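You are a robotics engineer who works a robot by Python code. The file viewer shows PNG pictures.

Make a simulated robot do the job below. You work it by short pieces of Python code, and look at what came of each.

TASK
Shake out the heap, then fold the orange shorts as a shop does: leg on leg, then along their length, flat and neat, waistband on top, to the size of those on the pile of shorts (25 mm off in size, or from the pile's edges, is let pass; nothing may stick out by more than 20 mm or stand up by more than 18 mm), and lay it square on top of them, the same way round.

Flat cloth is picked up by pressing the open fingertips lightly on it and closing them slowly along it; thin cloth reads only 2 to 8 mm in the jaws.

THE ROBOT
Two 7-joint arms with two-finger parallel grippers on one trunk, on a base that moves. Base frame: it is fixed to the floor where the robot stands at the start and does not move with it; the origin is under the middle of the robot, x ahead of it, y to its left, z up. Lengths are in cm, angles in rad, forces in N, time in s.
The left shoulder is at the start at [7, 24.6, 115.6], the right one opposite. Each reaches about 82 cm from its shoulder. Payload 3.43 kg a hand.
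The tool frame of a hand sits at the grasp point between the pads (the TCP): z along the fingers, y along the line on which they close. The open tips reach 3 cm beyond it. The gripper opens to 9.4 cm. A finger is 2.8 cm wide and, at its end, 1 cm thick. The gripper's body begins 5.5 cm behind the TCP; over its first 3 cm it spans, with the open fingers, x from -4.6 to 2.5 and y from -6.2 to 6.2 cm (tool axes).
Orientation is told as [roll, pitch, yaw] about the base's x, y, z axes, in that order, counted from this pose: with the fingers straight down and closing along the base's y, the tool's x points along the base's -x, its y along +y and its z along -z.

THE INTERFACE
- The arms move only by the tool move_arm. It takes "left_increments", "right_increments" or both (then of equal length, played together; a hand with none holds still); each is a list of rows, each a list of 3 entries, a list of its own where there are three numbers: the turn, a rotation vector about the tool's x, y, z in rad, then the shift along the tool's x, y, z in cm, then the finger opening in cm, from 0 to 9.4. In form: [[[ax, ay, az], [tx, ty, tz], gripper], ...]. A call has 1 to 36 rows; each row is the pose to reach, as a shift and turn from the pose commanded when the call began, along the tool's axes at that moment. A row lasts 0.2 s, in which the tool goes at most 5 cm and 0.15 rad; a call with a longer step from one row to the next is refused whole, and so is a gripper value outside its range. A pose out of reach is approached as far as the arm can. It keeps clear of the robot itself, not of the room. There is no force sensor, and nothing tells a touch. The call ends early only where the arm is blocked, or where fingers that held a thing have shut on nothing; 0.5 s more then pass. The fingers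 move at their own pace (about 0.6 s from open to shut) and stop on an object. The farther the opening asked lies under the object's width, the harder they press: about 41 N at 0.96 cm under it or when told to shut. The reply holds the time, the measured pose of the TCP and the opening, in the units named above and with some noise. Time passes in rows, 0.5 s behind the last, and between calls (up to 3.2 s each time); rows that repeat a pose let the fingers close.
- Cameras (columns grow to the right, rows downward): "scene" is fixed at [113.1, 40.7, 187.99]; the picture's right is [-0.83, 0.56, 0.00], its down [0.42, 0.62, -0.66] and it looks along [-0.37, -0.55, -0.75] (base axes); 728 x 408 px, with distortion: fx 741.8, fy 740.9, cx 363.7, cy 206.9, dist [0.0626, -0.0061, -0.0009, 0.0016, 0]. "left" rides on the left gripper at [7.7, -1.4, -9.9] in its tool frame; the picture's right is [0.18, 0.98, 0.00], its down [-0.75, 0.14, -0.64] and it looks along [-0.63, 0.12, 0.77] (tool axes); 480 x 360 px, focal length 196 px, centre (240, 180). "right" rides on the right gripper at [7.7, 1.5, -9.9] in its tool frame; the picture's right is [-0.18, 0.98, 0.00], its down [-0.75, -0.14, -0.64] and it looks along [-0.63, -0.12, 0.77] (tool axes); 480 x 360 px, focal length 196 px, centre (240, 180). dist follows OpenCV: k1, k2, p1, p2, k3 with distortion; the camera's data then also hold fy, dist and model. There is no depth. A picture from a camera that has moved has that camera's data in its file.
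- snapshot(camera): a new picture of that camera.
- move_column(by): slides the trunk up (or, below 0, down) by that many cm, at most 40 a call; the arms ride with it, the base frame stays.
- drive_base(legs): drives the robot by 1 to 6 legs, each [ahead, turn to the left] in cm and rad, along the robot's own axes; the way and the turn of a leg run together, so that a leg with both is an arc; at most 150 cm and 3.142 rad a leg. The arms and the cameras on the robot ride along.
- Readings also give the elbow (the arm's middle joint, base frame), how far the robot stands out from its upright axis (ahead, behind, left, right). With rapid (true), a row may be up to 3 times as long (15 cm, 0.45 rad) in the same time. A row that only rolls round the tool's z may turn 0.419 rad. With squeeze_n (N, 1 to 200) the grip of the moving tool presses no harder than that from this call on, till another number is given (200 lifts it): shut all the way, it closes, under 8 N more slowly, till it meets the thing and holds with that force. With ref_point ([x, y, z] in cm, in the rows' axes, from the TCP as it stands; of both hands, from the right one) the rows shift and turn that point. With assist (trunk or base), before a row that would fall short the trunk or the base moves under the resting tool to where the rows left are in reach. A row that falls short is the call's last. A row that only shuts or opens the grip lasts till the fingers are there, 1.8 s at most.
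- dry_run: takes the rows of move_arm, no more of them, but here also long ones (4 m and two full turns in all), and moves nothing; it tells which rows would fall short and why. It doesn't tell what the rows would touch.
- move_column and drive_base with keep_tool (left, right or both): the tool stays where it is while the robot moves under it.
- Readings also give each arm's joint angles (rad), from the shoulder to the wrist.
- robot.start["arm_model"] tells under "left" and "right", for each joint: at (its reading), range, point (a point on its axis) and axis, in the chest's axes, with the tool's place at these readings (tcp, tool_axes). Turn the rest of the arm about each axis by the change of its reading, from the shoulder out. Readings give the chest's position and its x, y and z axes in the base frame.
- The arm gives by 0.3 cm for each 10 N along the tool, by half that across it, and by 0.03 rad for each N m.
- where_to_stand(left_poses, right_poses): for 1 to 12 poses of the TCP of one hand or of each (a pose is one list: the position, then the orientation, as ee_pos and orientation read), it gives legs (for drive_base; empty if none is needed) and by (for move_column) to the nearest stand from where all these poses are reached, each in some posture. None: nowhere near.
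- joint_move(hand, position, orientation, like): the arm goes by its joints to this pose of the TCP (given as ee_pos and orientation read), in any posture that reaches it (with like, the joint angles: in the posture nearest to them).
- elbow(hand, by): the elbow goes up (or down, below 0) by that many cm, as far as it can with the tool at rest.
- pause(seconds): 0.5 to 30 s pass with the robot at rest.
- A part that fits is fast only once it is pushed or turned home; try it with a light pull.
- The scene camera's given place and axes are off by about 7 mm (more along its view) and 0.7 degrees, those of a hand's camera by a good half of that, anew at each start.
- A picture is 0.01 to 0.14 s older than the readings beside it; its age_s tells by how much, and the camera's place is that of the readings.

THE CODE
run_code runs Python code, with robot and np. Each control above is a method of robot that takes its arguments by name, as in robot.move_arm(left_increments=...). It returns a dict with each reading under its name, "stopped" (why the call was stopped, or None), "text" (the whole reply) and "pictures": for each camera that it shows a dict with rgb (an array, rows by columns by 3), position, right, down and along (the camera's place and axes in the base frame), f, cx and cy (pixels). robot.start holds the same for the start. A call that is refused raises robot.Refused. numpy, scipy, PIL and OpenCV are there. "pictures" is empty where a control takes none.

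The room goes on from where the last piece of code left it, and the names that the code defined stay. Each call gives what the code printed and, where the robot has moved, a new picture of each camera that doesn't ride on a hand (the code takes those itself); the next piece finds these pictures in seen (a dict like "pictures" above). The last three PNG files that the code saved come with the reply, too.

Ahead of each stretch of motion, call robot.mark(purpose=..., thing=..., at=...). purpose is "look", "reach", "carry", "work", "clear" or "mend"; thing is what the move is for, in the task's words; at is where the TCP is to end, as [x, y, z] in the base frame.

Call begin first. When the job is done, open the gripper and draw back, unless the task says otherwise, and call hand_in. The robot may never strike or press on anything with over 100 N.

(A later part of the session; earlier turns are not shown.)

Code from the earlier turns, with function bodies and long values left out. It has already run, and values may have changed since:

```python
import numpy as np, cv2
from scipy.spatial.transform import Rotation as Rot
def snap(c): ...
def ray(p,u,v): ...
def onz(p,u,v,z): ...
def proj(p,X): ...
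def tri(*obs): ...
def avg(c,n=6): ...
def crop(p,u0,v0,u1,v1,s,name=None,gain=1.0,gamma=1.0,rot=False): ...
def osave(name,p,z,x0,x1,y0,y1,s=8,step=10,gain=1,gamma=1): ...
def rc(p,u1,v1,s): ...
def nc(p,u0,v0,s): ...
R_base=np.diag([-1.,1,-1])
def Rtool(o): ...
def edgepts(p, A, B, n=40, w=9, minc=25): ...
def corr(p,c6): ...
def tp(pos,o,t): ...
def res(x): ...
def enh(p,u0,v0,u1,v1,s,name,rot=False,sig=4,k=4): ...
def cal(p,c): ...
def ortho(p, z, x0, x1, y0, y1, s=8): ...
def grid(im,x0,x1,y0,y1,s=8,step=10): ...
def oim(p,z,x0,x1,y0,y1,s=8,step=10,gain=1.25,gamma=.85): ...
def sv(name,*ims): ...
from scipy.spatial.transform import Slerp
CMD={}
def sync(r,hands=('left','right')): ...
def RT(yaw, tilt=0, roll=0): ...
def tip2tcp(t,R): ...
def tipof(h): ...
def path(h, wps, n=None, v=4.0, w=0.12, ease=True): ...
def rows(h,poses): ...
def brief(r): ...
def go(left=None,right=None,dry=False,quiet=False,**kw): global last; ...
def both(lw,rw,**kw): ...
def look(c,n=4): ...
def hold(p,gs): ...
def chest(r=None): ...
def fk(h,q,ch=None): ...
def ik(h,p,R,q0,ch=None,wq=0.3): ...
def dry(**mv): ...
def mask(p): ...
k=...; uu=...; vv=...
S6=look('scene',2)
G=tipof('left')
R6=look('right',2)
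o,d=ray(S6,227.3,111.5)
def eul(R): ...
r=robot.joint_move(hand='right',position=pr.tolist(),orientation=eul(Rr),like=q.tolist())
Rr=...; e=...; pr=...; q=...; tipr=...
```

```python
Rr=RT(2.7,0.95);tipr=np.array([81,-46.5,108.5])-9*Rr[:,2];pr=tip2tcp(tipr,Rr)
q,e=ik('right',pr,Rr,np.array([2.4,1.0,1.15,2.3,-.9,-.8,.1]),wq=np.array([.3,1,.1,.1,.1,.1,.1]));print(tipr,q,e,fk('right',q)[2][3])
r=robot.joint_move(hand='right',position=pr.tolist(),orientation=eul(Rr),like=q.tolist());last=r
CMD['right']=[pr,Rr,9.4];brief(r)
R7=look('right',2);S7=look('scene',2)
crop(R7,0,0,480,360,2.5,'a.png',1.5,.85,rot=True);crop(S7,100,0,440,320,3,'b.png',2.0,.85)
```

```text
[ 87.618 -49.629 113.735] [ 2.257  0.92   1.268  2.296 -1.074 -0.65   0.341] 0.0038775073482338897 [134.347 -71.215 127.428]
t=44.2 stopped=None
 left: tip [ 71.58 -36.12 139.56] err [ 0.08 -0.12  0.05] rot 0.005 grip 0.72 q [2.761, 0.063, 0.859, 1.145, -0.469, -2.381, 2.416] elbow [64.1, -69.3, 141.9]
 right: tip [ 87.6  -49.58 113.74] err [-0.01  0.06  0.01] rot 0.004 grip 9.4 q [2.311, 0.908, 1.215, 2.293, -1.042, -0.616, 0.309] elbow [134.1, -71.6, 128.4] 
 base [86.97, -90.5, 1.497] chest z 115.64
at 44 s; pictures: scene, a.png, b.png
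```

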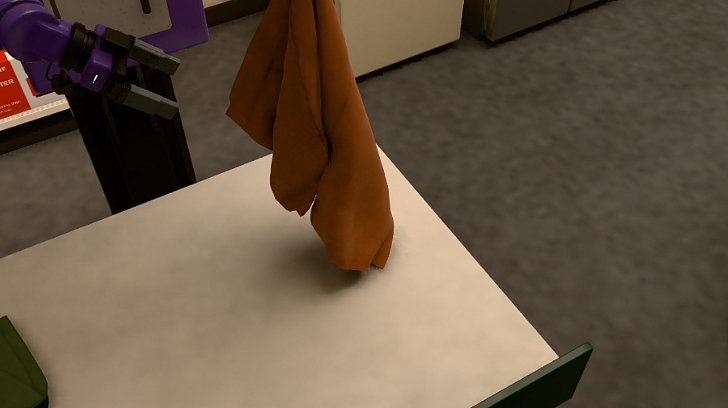

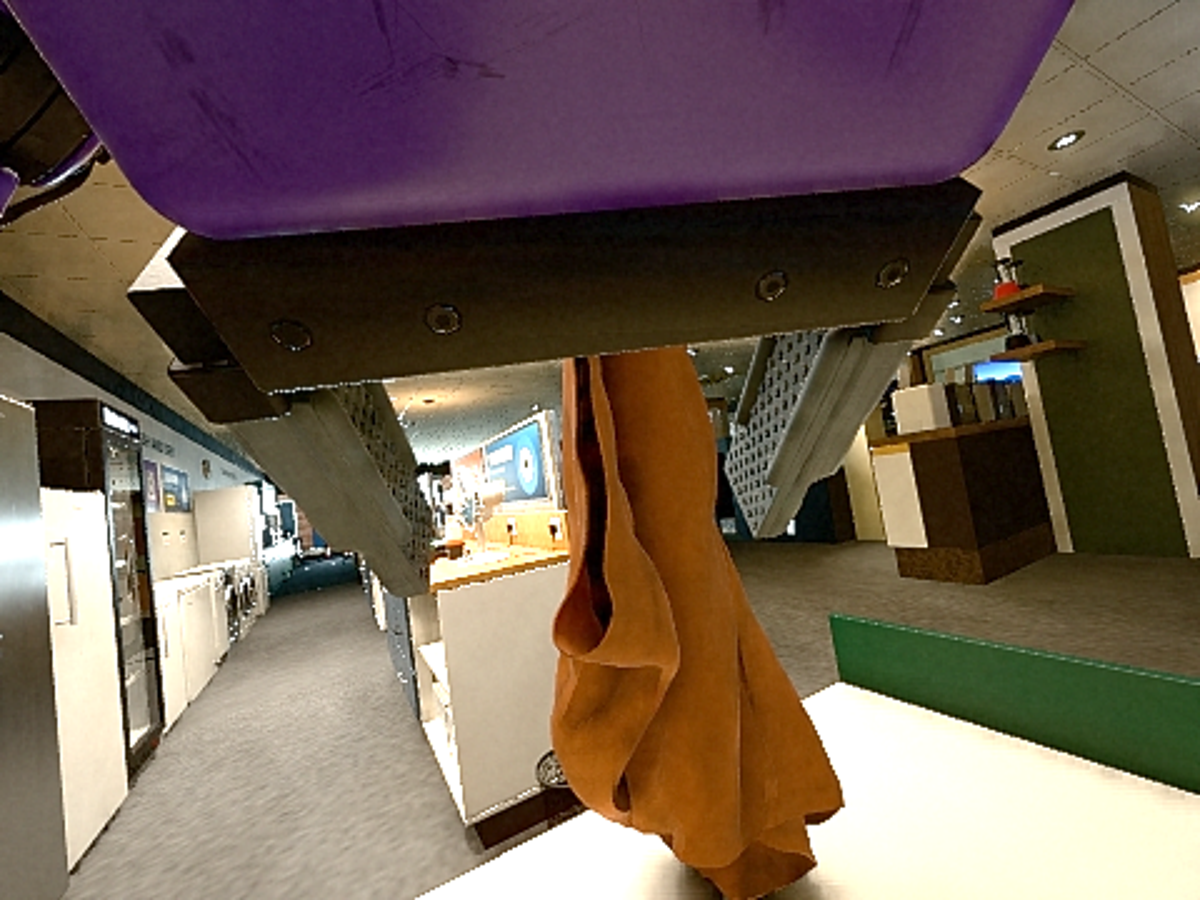

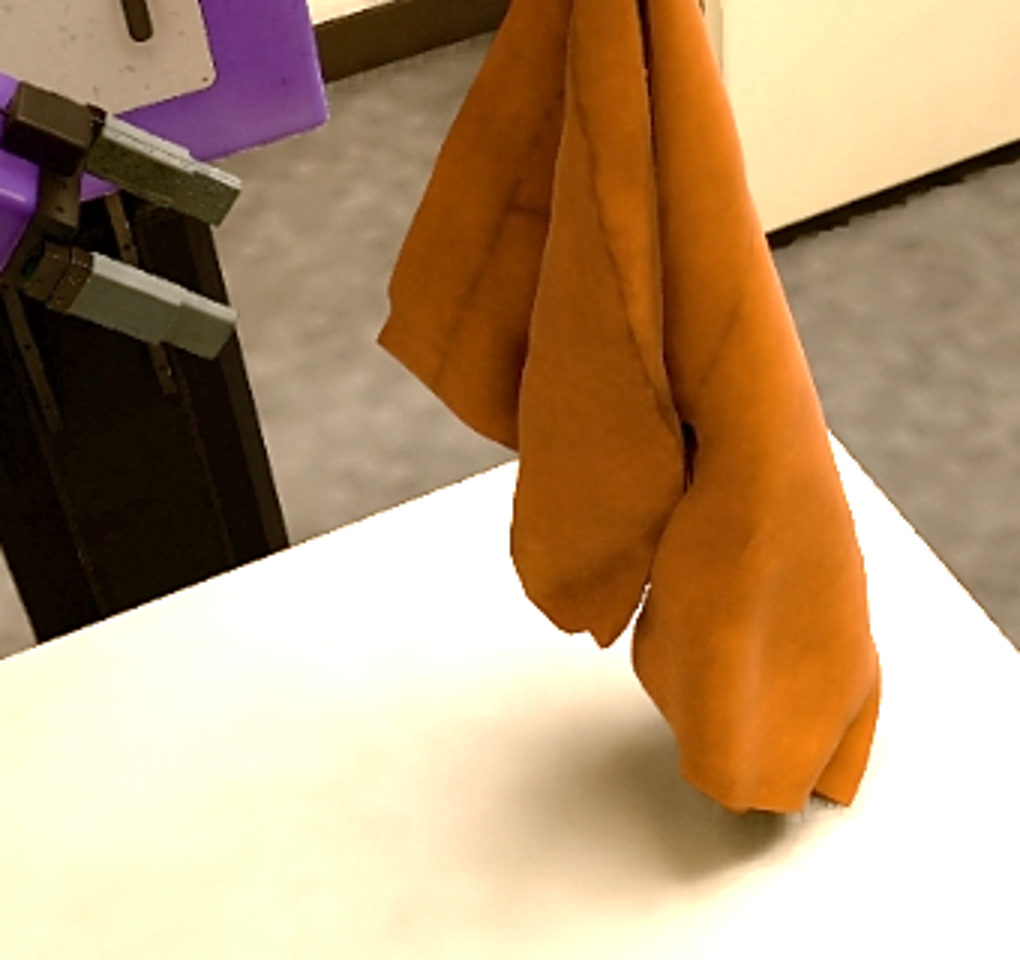

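```python
R7=look('right',3);S7=look('scene',3)
crop(R7,190,20,290,230,5,'a.png',1.6,.85,rot=True);crop(S7,200,40,300,160,8,'b.png',2.2,.85)
a=rc(R7,480,360,2.5);b=nc(S7,100,0,3)
for q in [(575,655),(590,648),(556,635)]: print(tri(a(*q),b(378,340)))
print(tri(a(607,610),b(388,297)),tri(a(670,668),b(470,425)))
```

```text
(array([ 81.1 , -47.46, 107.61]), [0.31, 0.31])
(array([ 81.34, -46.93, 107.91]), [0.15, 0.15])
(array([ 80.87, -47.7 , 108.1 ]), [0.9, 0.9])
(array([ 80.9 , -46.26, 109.95]), [0.78, 0.78]) (array([ 79.18, -41.33, 104.84]), [0.04, 0.04])
at 44 s; pictures: a.png, b.png
```

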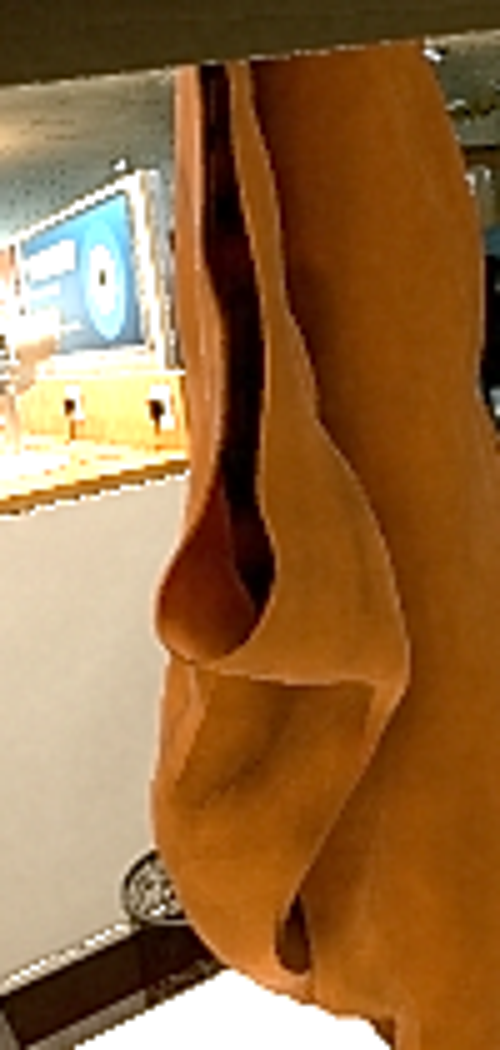

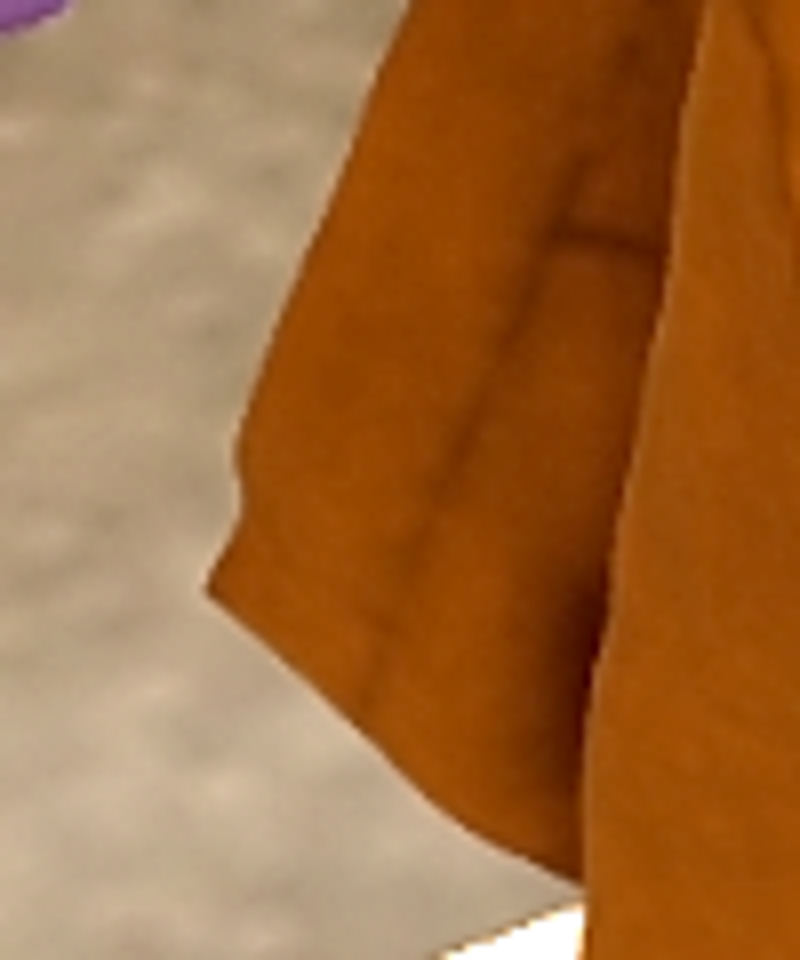

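```python
Rg=RT(2.45,1.0);tg=np.array([79.7,-44.2,107.8])
pl=path('right',[(tg-5*Rg[:,2],RT(2.5,1.0),7),(tg,Rg,6)],v=2.5)
pl+=hold(pl[-1],[4.5,3,1.5,0,0,0])
if dry(right=pl):
    r=go(right=pl)
    R8=look('right',2);S8=look('scene',2)
    crop(R8,100,0,380,260,3.5,'a.png',1.5,.85,rot=True);crop(S8,100,0,440,320,3,'b.png',2.0,.85)
```

```text
every row is in reach
t=48.6 stopped=None
 left: tip [ 71.55 -36.12 139.55] err [ 0.05 -0.12  0.04] rot 0.005 grip 0.72 q [2.761, 0.063, 0.859, 1.145, -0.469, -2.381, 2.416] elbow [64.1, -69.3, 141.9]
 right: tip [ 79.69 -44.16 107.76] err [-0.01  0.05 -0.03] rot 0.006 grip 0.22 q [2.215, 0.483, 1.136, 2.164, -2.032, -0.576, 1.438] elbow [124.6, -64.1, 130.8]
 right joints allow a turn about the tool's z of: [1.745, -5.411] 
 base [86.97, -90.5, 1.497] chest z 115.67
at 49 s; pictures: scene, a.png, b.png
```

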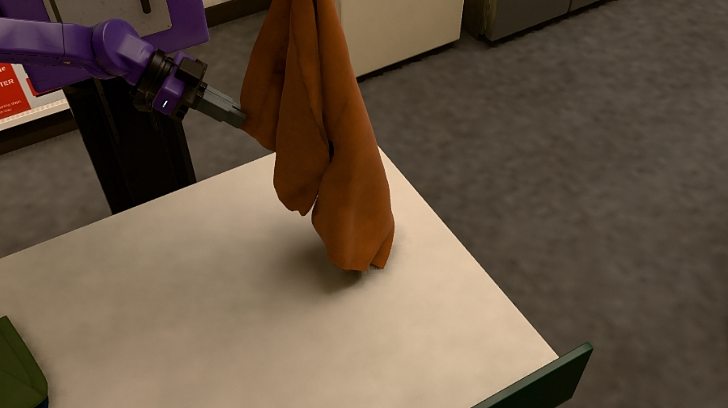

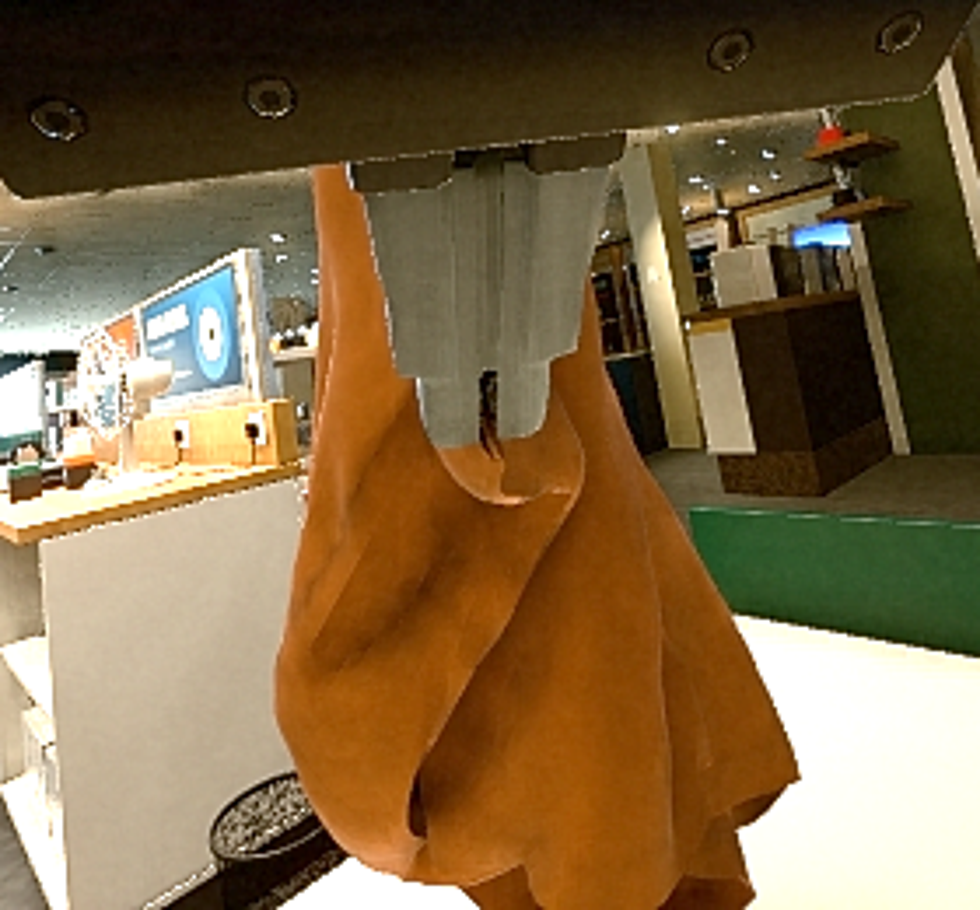

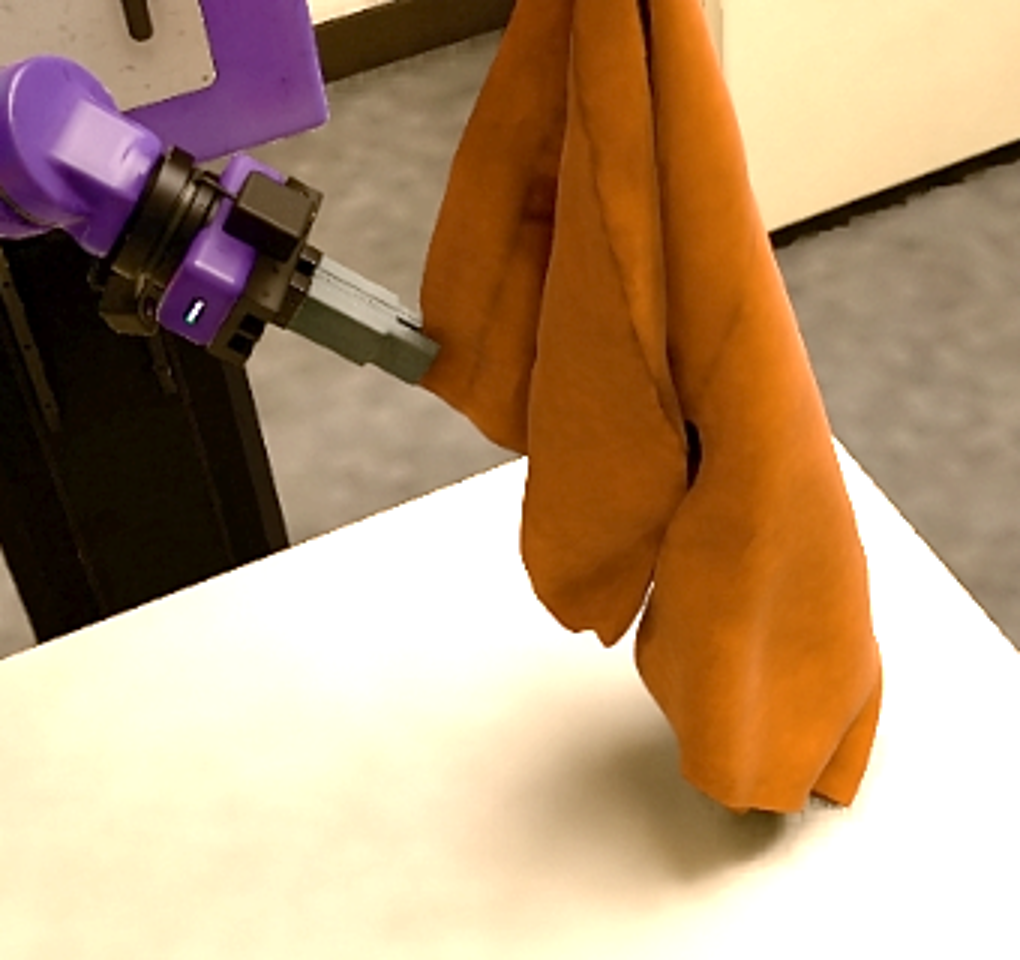

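```python
c,C=chest()
def onplane(p,u,v,a):
    o,d=ray(p,u,v);t=(a-(o-c)@C[:,0])/(d@C[:,0]);return C.T@(o+t*d-c)
for a in (0,5,8,11,14,17):
    print(a,'chest',onplane(S6,33,92,a).round(1),onplane(S6,208,41,a).round(1),'column',onplane(S6,112,212,a).round(1),onplane(S6,195,182,a).round(1))
print(last['stands out'])
```

```text
0 chest [  0.  -17.  -24.9] [  0.   19.6 -25.4] column [  0.  -11.5 -64.4] [  0.    9.5 -64.7]
5 chest [  5.  -17.  -21.3] [  5.   18.2 -21.8] column [  5.  -11.7 -59.3] [  5.    8.5 -59.5]
8 chest [  8.  -17.  -19.1] [  8.   17.4 -19.6] column [  8.  -11.8 -56.2] [  8.    8.  -56.4]
11 chest [ 11.  -16.9 -16.9] [ 11.   16.6 -17.3] column [ 11.  -11.9 -53.1] [ 11.    7.4 -53.3]
14 chest [ 14.  -16.9 -14.7] [ 14.   15.8 -15.1] column [ 14. -12. -50.] [ 14.    6.8 -50.2]
17 chest [ 17.  -16.9 -12.5] [ 17.   15.  -12.9] column [ 17.  -12.1 -46.9] [ 17.    6.2 -47.1]
[55.0, 27.0, 32.0, 43.0]
at 49 s; pictures: none, as the robot has not moved
```

```python
def RZ(z,x):
    z=np.array(z,float);z/=np.linalg.norm(z);x=np.array(x,float);x=x-z*(x@z);x/=np.linalg.norm(x);return np.array([x,np.cross(z,x),z]).T
def RL(az,lean,yaw):
    # fingers lean by `lean` toward azimuth az; yaw as for the upright hand
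    return Rot.from_rotvec(lean*np.array([np.sin(az),-np.cos(az),0])).as_matrix()@RT(yaw)
HD=np.pi/2-0.057
eU=np.array([np.cos(-.057),np.sin(-.057),0]);eD=np.array([-eU[1],eU[0],0]);OT=np.array([48.1,-59.86,0])
def T(u,d,z): return OT+(u-48.1)*eU+d*eD+np.array([0,0,z])
def UD(p): p=np.array(p,float);return np.array([(p-OT)@eU+48.1,(p-OT)@eD,p[2]])
print(UD(tipof('left')),UD(tipof('right')),UD([86.97,-90.5,0]))
def pair(c0,c1,n,RLs,RRs,dist=None,bump=None):
    # both hands, with the line between the tips turning at a set length
    a0,b0=tipof('left'),tipof('right');a1,b1=np.array(c0),np.array(c1)
    vv=np.ones(n);vv[0]=.55;vv[-1]=.35;vv[-2]=.75;ts=np.cumsum(vv)/vv.sum()
    sl=Slerp([0,1],Rot.from_matrix([CMD['left'][1],RLs]));sr=Slerp([0,1],Rot.from_matrix([CMD['right'][1],RRs]))
    L=[];Rr=[]
    for t in ts:
        m=(1-t)*(a0+b0)/2+t*(a1+b1)/2+(0 if bump is None else np.array(bump)*np.sin(np.pi*t));v=(1-t)*(b0-a0)+t*(b1-a1)
        l=(1-t)*np.linalg.norm(b0-a0)+t*np.linalg.norm(b1-a1)-(dist or 0)*np.sin(np.pi*t)
        v=v/np.linalg.norm(v)*l;A=sl(t).as_matrix();B=sr(t).as_matrix()
        L.append((tip2tcp(m-v/2,A),A,CMD['left'][2]));Rr.append((tip2tcp(m+v/2,B),B,CMD['right'][2]))
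    return dict(left=L,right=Rr)
U0=84
mv=pair(T(U0-16.5,14,136),T(U0+16.5,14,136),14,RL(HD,.7,2.4),RL(HD+.3,.7,2.6),dist=2.5)
dry(**mv)
for h in('left','right'):
    q=np.array(last[h+'_joint angles'])
    for p,R,g in mv[h]: q,e=ik(h,p,R,q)
    print(q,e)
```

```text
[ 70.103  25.154 139.5  ] [ 78.757  17.435 107.8  ] [ 88.652 -28.376   0.   ]
every row is in reach
[ 2.957  0.888  1.18   1.837 -0.477 -1.994  2.434] 0.0001872670558238427
[ 2.852  0.734  1.273  1.773 -0.472 -1.73   0.472] 0.00044427235194227275
at 50 s; pictures: scene
```

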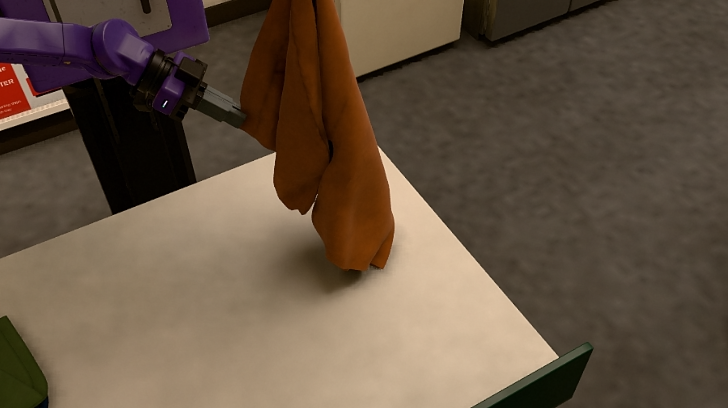

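```python
mv=pair(T(U0-16.5,18,135),T(U0+16.5,18,135),14,RL(HD,.7,2.4),RL(HD+.3,.7,2.6),dist=2.5,bump=[0,0,3])
if dry(**mv):
    robot.mark(purpose='work',thing='orange shorts (spread and shake out)',at=T(U0+16.5,17,137).round(1).tolist())
    r=go(**mv)
    R9=look('right',1);L9=look('left',1)
    crop(R9,0,0,480,360,2,'a.png',1.3,.85,rot=True);crop(L9,0,0,480,360,2,'b.png',1.3,.85,rot=True)
```

```text
every row is in reach
t=53.1 stopped=None
 left: tip [ 68.54 -43.11 135.08] err [ 0.05 -0.12  0.08] rot 0.002 grip 0.76 q [2.721, 0.887, 1.356, 1.78, -0.597, -2.033, 2.454] elbow [42.9, -71.3, 134.1]
 right: tip [101.36 -44.87 134.92] err [-0.09  0.   -0.08] rot 0.001 grip 0.18 q [2.726, 0.709, 1.312, 1.712, -0.572, -1.703, 0.436] elbow [129.3, -76.4, 137.1]
 left joints allow a turn about the tool's z of: [6.109, -0.698]
 right joints allow a turn about the tool's z of: [2.618, -4.189] 
 base [86.97, -90.5, 1.497] chest z 115.61
at 53 s; pictures: scene, a.png, b.png
```

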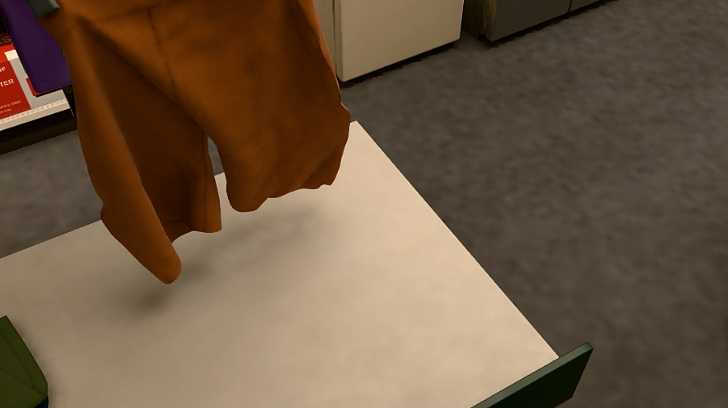

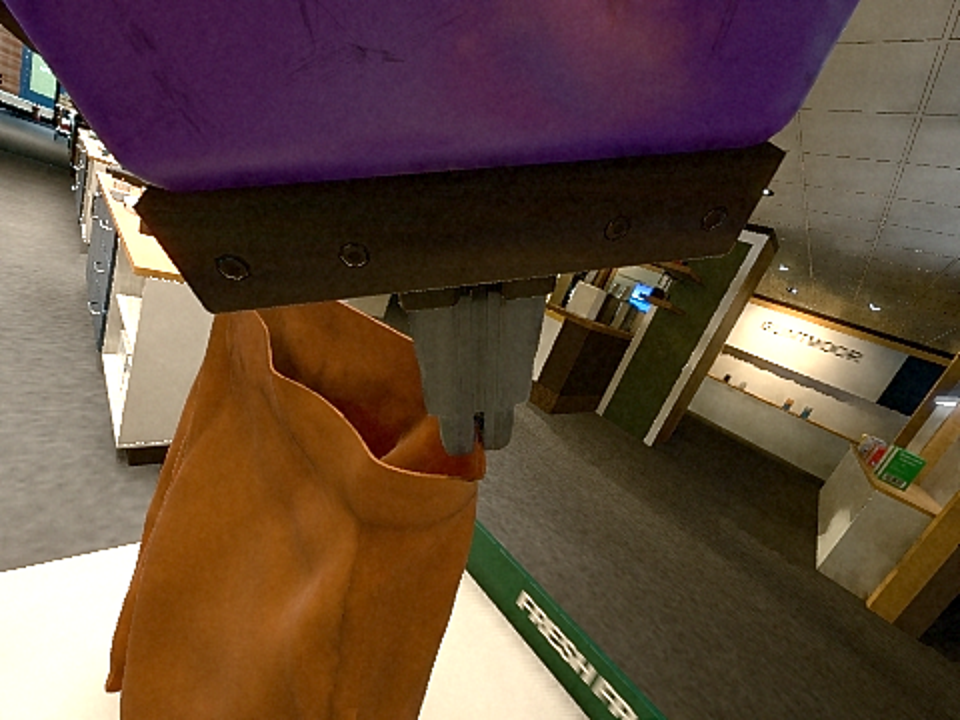

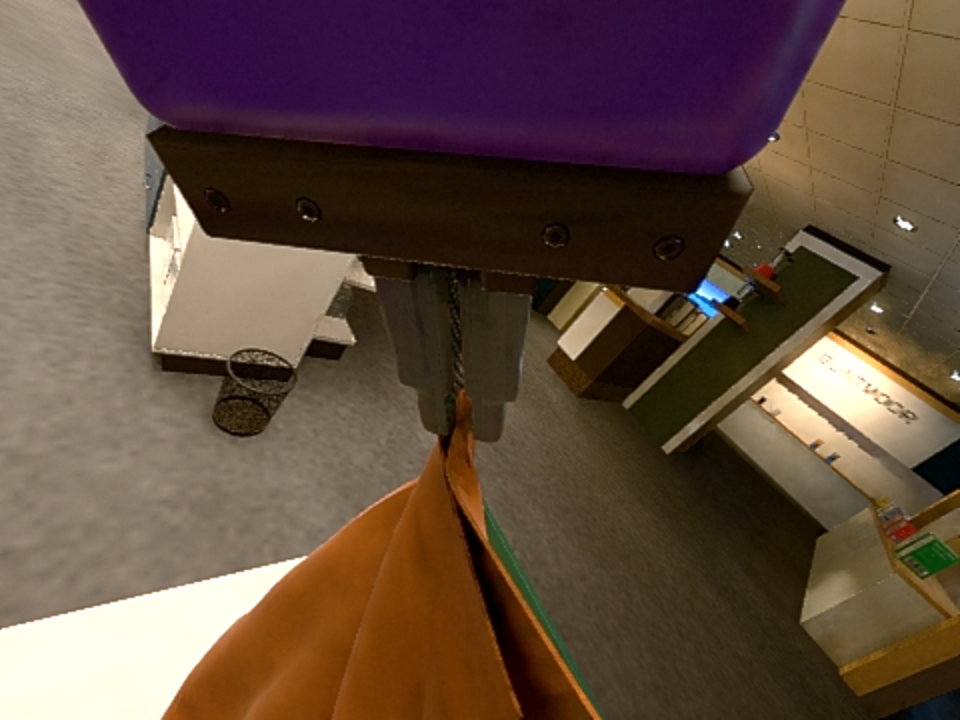

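```python
for i in range(15): snap('scene')
R9=look('right',4);L9=look('left',4);S9=look('scene',4)
crop(R9,220,0,440,230,4.5,'a.png',1.5,.85,rot=True);crop(L9,150,0,420,190,4,'b.png',1.6,.85,rot=True);crop(S9,0,0,380,320,3,'c.png',2.2,.85)
```

```text
at 58 s; pictures: a.png, b.png, c.png
```

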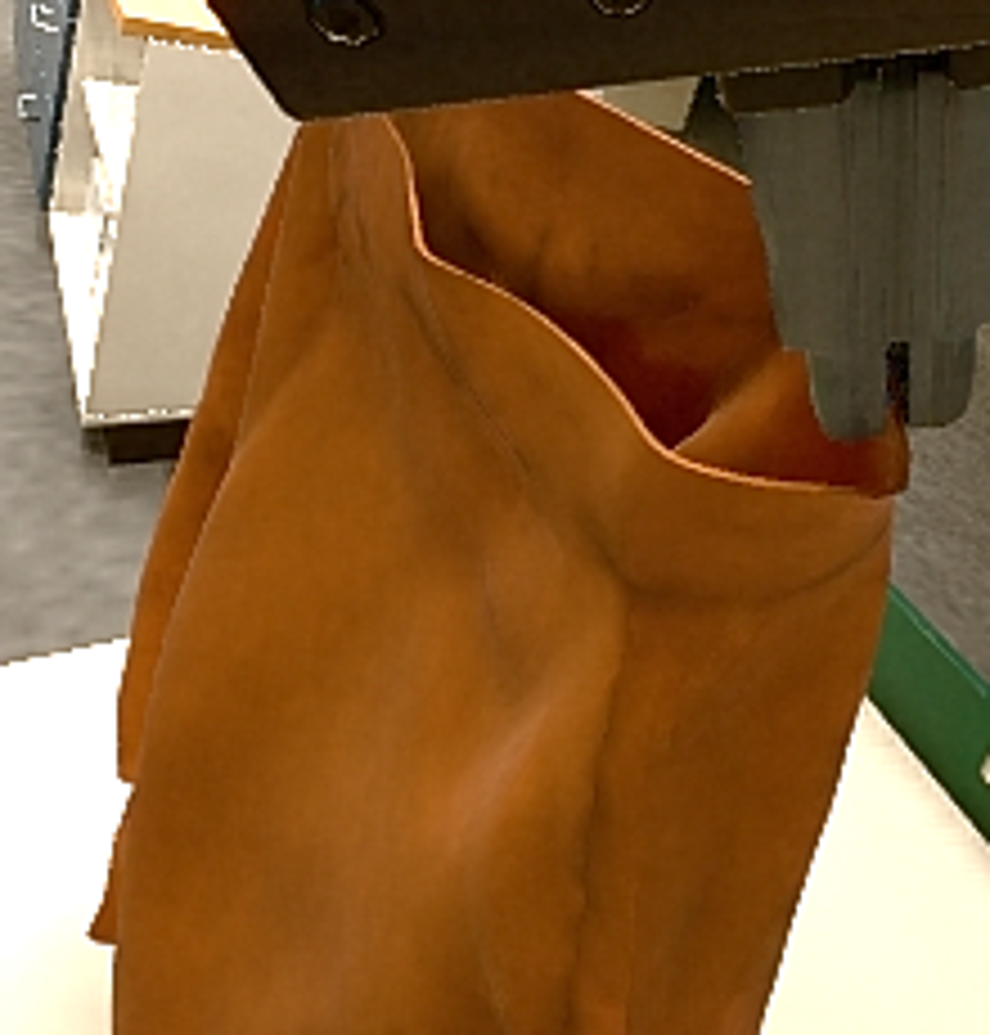

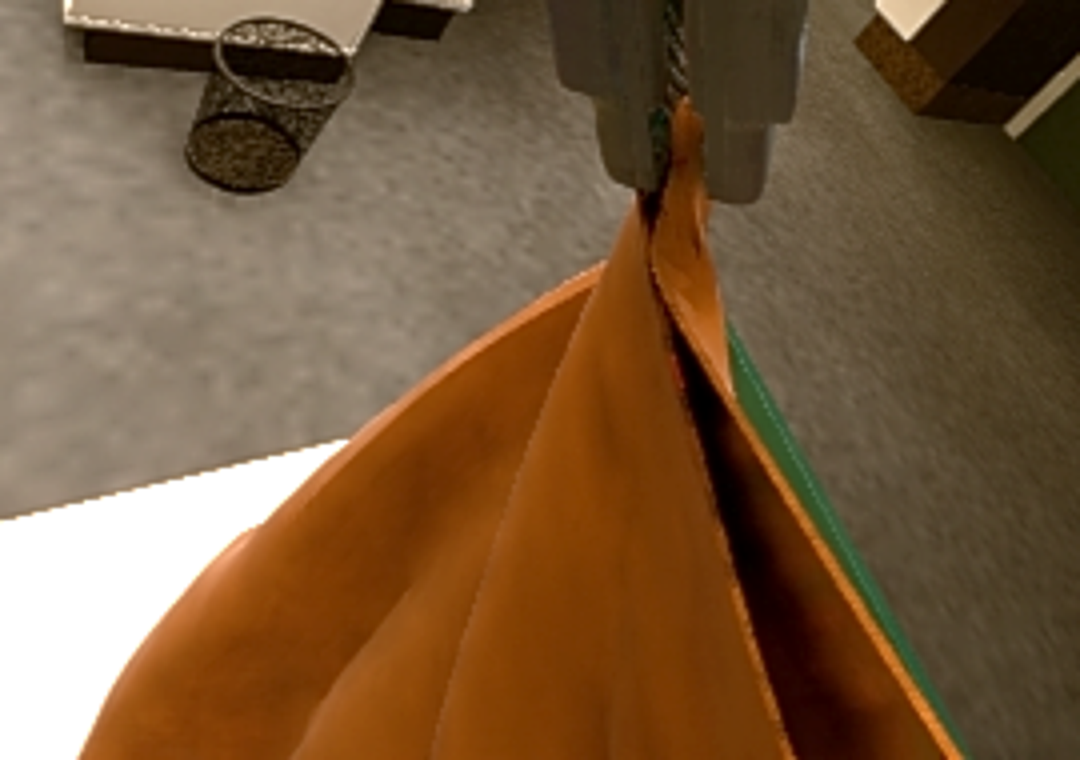

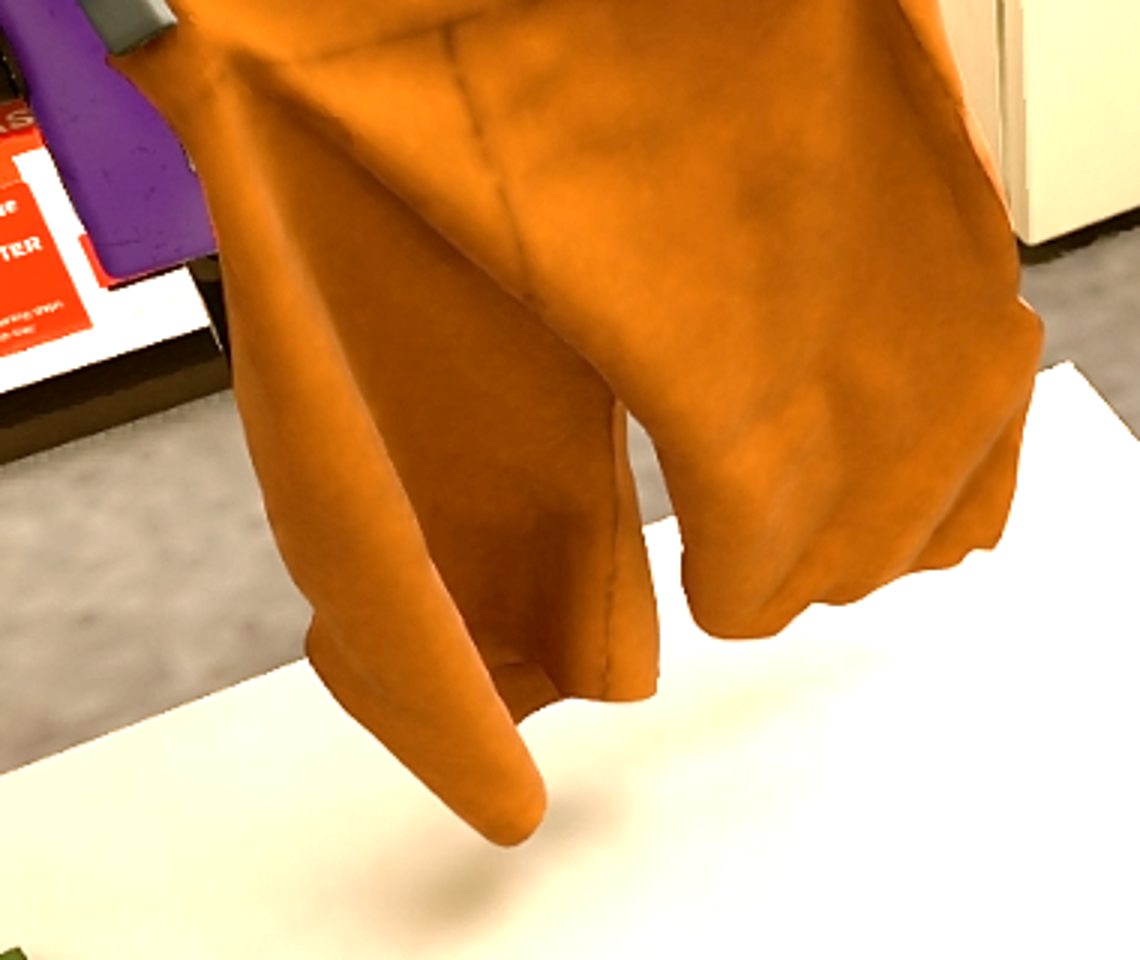

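```python
Lt=np.array([77,-25,140.]);Rt=Lt+[8.5,-8,-30.8]
Rg=RT(2.3,1.0)
mv=pair(Lt,Rt,14,RL(HD+.3,.9,2.65),Rg,dist=1.5,bump=[0,0,2])
e=mv['right'][-1]
mv['right']+=hold(e,[2,3.5,4])+[(e[0]-k*Rg[:,2],Rg,4) for k in (1.5,4,6.5,8)]
if dry(left=mv['left']+[mv['left'][-1]]*7,right=mv['right']):
    robot.mark(purpose='mend',thing='orange shorts (grip the waistband anew at its side seam)',at=(e[0]-8*Rg[:,2]).round(1).tolist())
    r=go(**mv)
    for i in range(15): snap('scene')
    R10=look('right',3);S10=look('scene',3)
    crop(R10,100,0,380,260,4,'a.png',1.5,.85,rot=True);crop(S10,100,0,440,408,2.6,'b.png',2.0,.85)
```

```text
every row is in reach
t=64.6 stopped=None
 left: tip [ 77.07 -25.14 140.04] err [ 0.07 -0.14  0.04] rot 0.003 grip 0.76 q [2.466, 0.225, 1.279, 0.958, -0.997, -1.831, 2.349] elbow [60.5, -62.8, 137.6]
 right: tip [ 89.95 -37.96 113.46] err [-0.03  0.07 -0.05] rot 0.006 grip 4.0 q [2.283, 0.756, 1.134, 2.101, -1.595, -0.621, 0.967] elbow [131.1, -68.7, 129.6]
 left joints allow a turn about the tool's z of: [5.411, -0.698]
 right joints allow a turn about the tool's z of: [1.92, -5.236] 
 base [86.97, -90.5, 1.497] chest z 115.6
at 65 s; pictures: scene, a.png, b.png
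```

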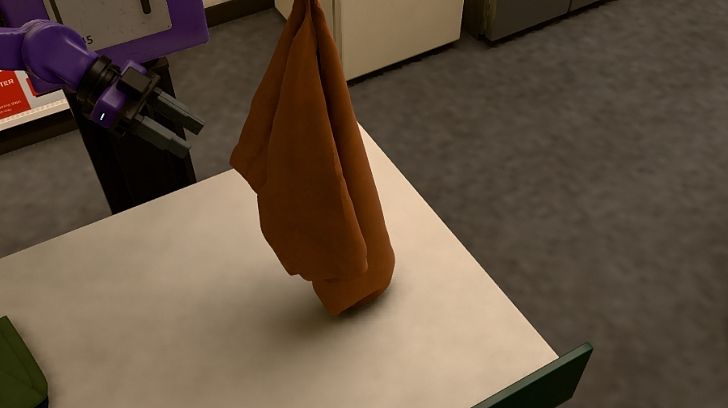

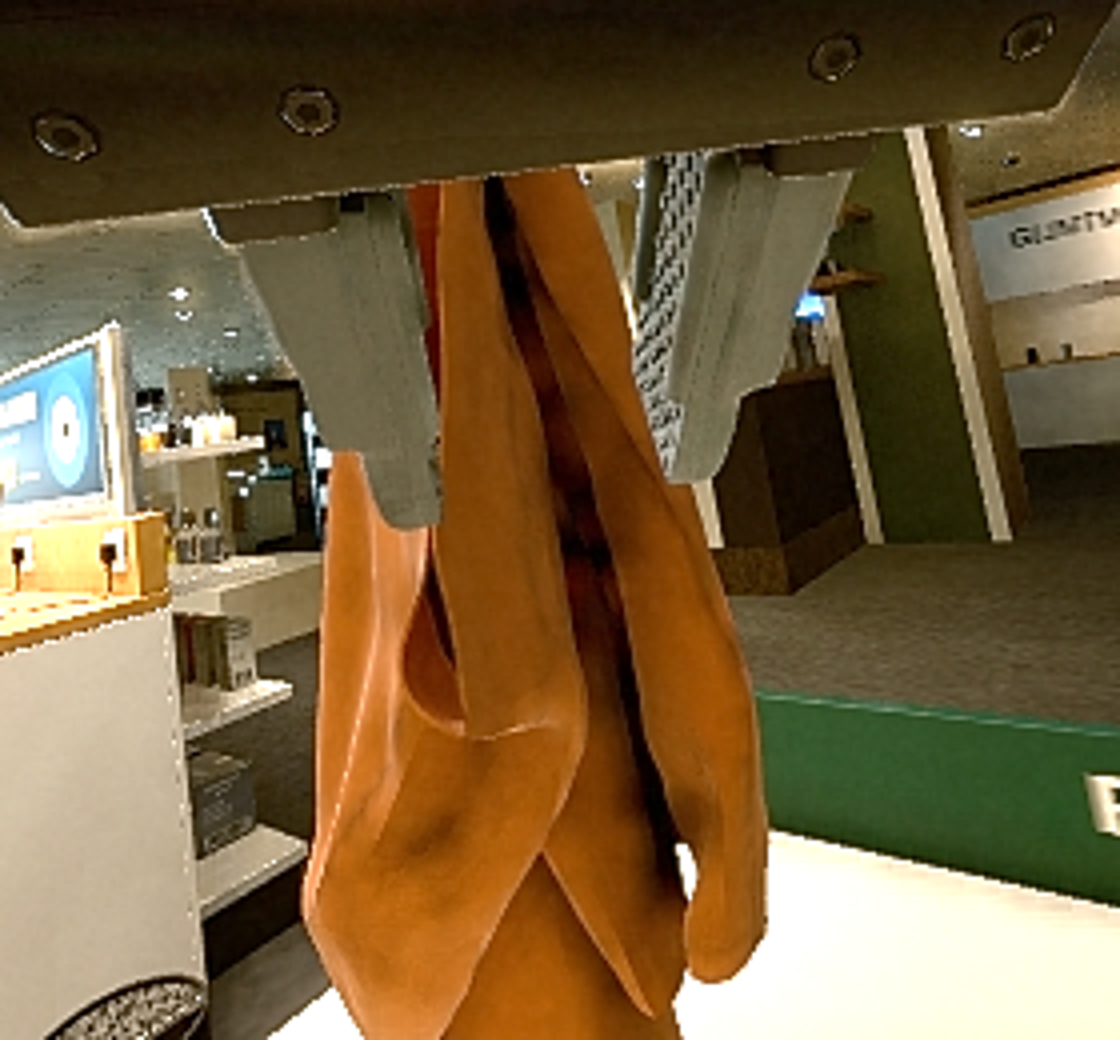

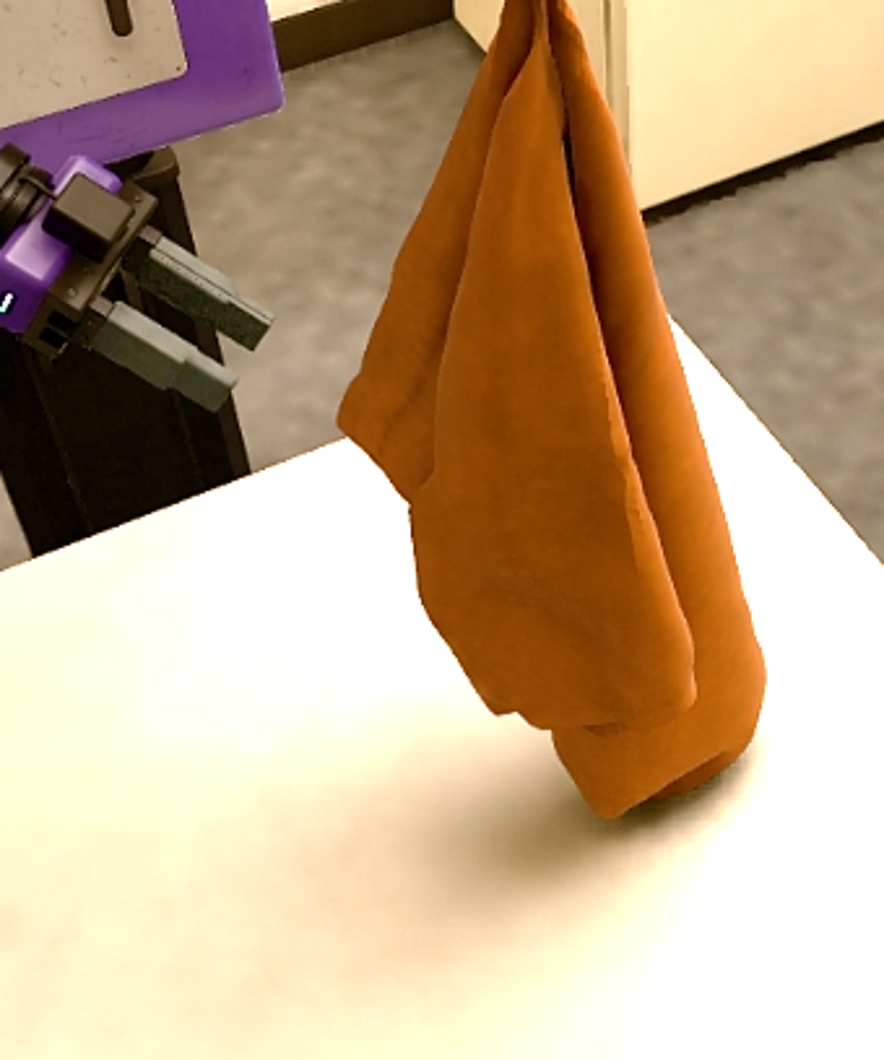

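```python
R10=look('right',8);S10=look('scene',8)
crop(R10,215,40,315,220,6,'a.png',1.5,.9,rot=True);crop(S10,215,60,305,210,7,'b.png',2.2,.85)
enh(R10,215,40,315,220,6,'c.png',True,3,3)
```

```text
at 65 s; pictures: a.png, b.png, c.png
```

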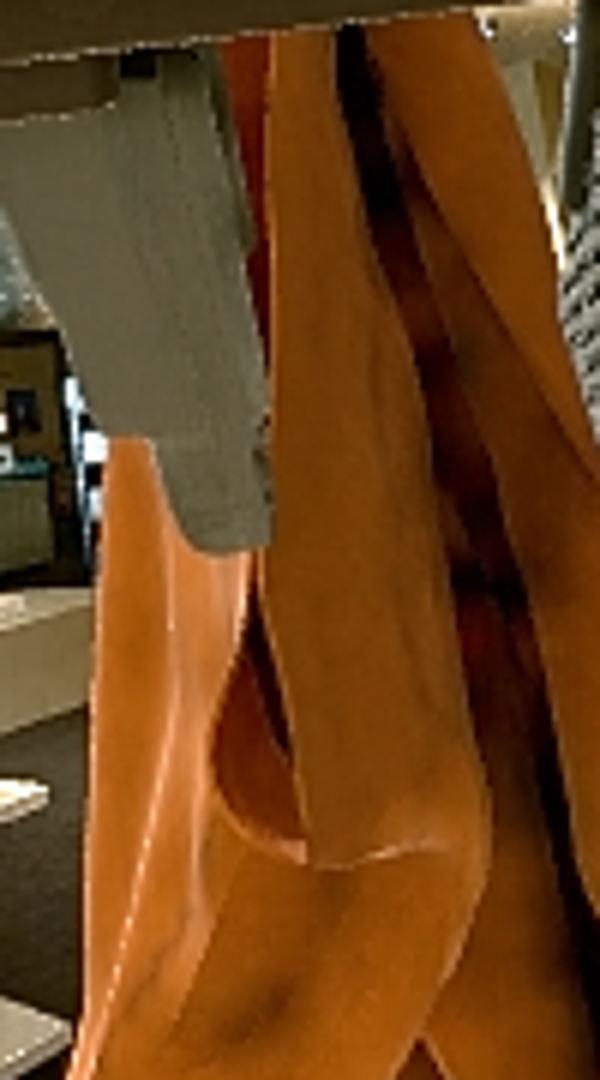

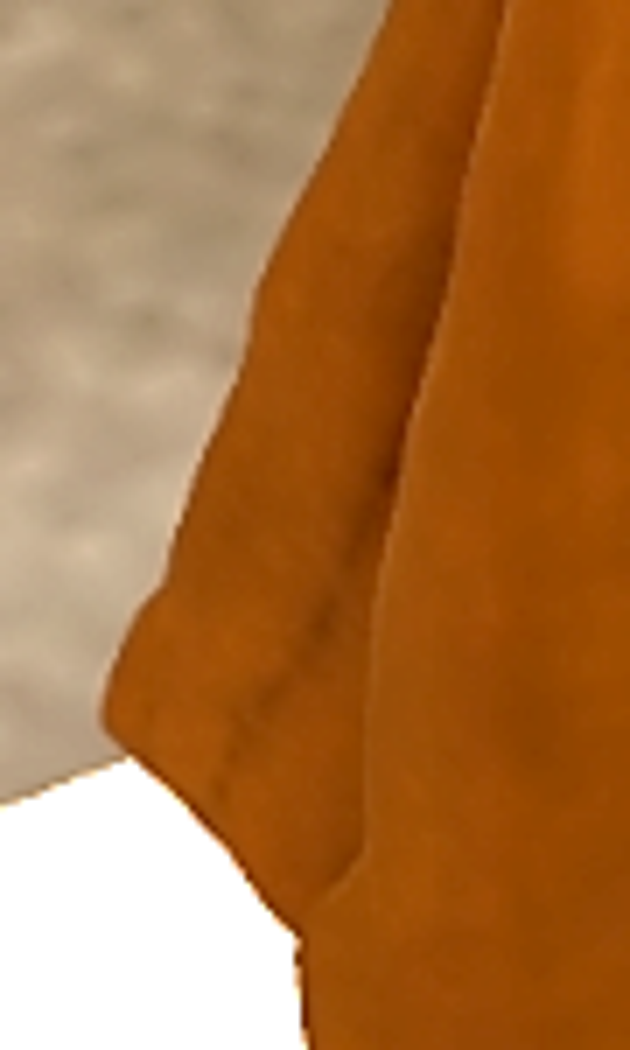

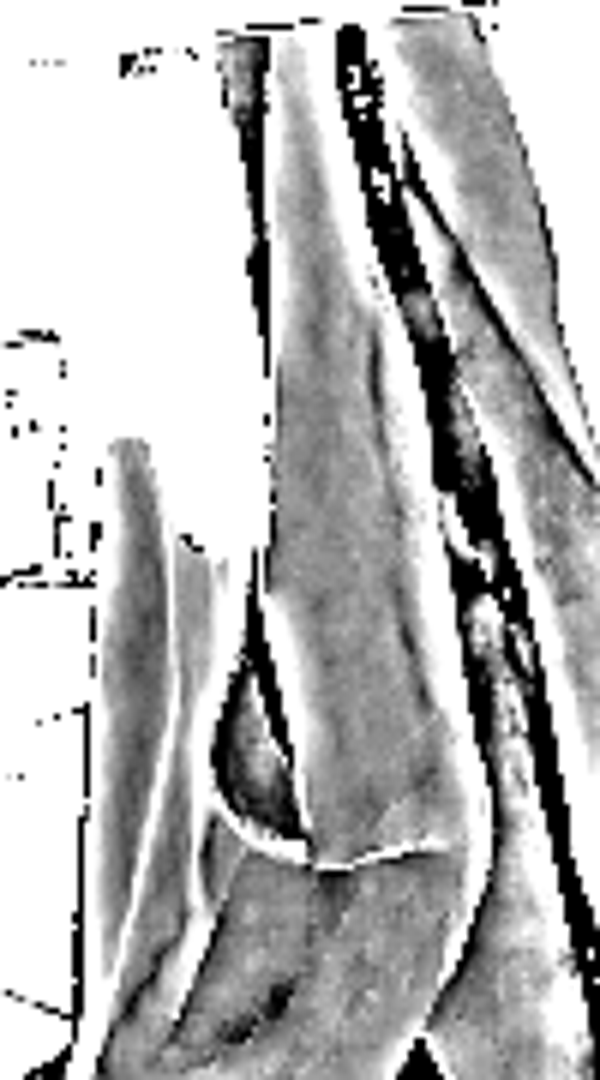

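```python
a=rc(R10,315,220,6);b=nc(S10,215,60,7)
def epi(pa,pb_pts):
    # best match of one point in picture A along a polyline in picture B
    best=None
    P=np.array([p[1:] for p in pb_pts]);
    for i in range(len(P)-1):
        for t in np.linspace(0,1,25):
            q=P[i]*(1-t)+P[i+1]*t;X,e=tri(pa,(pb_pts[0][0],*q))
            o,d=ray(*pa);o2,d2=ray(pb_pts[0][0],*q);n=np.cross(d,d2);e=abs((o-o2)@n/np.linalg.norm(n))
            if best is None or e<best[0]:best=(e,X,q)
    return best
edgeS=[b(105,725),b(115,660),b(165,585),b(195,470),b(245,360),b(258,285),b(390,0)]
for nm,q in [('bottom',(312,862)),('far mid',(290,750)),('neck far',(262,590)),('up',(272,350)),('up2',(272,100)),('near mid',(212,760)),('near neck',(248,600))]:
    print(nm,epi(a(*q),edgeS))
botS=[b(105,725),b(130,758),b(215,835),b(300,935)]
for q in [(380,852),(440,845),(480,870)]: print(epi(a(*q),botS))
seamS=[b(215,795),b(245,720),b(320,630),b(380,490)]
for q in [(440,790),(420,680),(385,500)]: print('seam',epi(a(*q),seamS))
print(R10['position'])
```

```text
bottom (np.float64(0.015767866033465475), array([ 85.73, -37.01, 107.26]), array([230.119, 162.798]))
far mid (np.float64(0.02008708333414824), array([ 85.4 , -36.84, 108.8 ]), array([231.25 , 155.446]))
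neck far (np.float64(0.025452919680031494), array([ 84.41, -36.06, 111.06]), array([237.679, 144.911]))
up (np.float64(0.013333562329463151), array([ 83.91, -34.55, 115.02]), array([242.143, 129.881]))
up2 (np.float64(0.007526424463492381), array([ 82.91, -32.56, 120.21]), array([250.696, 107.411]))
near mid (np.float64(0.0062879185693284195), array([ 84.48, -37.59, 108.86]), array([234.405, 149.821]))
near neck (np.float64(0.00044108519024750457), array([ 84.28, -36.26, 110.94]), array([237.976, 144.464]))
(np.float64(0.013550884940198692), array([ 85.52, -35.29, 106.71]), array([237.113, 171.494]))
(np.float64(0.021430972322994374), array([ 84.86, -33.  , 105.85]), array([248.75 , 182.857]))
(np.float64(0.027795987589249446), array([ 84.36, -31.32, 104.68]), array([257.857, 193.571]))
seam (np.float64(0.6805189755243428), array([ 85.1 , -33.48, 107.16]), array([245.714, 173.571]))
seam (np.float64(0.01854960881911879), array([ 84.86, -32.86, 108.69]), array([246.964, 170.446]))
seam (np.float64(0.03147302547651752), array([ 83.67, -31.74, 111.85]), array([255.357, 156.429]))
[ 99.152 -50.133 113.983]
at 65 s; pictures: none, as the robot has not moved
```

```python
Rg=RT(1.8,1.58);g=3.0
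F=np.array([84.95,-37.1,109.7])-3.0*Rg[:,2]
tg=F+(g/2+.5)*Rg[:,1]
pl=path('right',[([87.5,-41.5,111.5],RT(2.05,1.3),3.4),(tg,Rg,g)],v=2.5,w=.11)
if dry(right=pl):
    r=go(right=pl)
    for i in range(4): snap('scene')
    R11=look('right',5);S11=look('scene',5)
    crop(R11,160,40,330,240,5,'a.png',1.5,.9,rot=True);crop(S11,150,80,300,220,7,'b.png',2.2,.85)
```

```text
every row is in reach
t=67.6 stopped=None
 left: tip [ 77.03 -25.16 140.05] err [ 0.03 -0.16  0.05] rot 0.003 grip 0.76 q [2.466, 0.225, 1.279, 0.958, -0.997, -1.833, 2.349] elbow [60.5, -62.8, 137.6]
 right: tip [ 83.64 -40.44 109.7 ] err [-0.05  0.04  0.04] rot 0.003 grip 2.99 q [1.765, 0.316, 1.244, 2.208, -2.55, -1.901, 2.503] elbow [120.31, -58.0, 120.1]
 right joints allow a turn about the tool's z of: [0.873, -2.967] 
 base [86.97, -90.5, 1.497] chest z 115.6
at 68 s; pictures: scene, a.png, b.png
```

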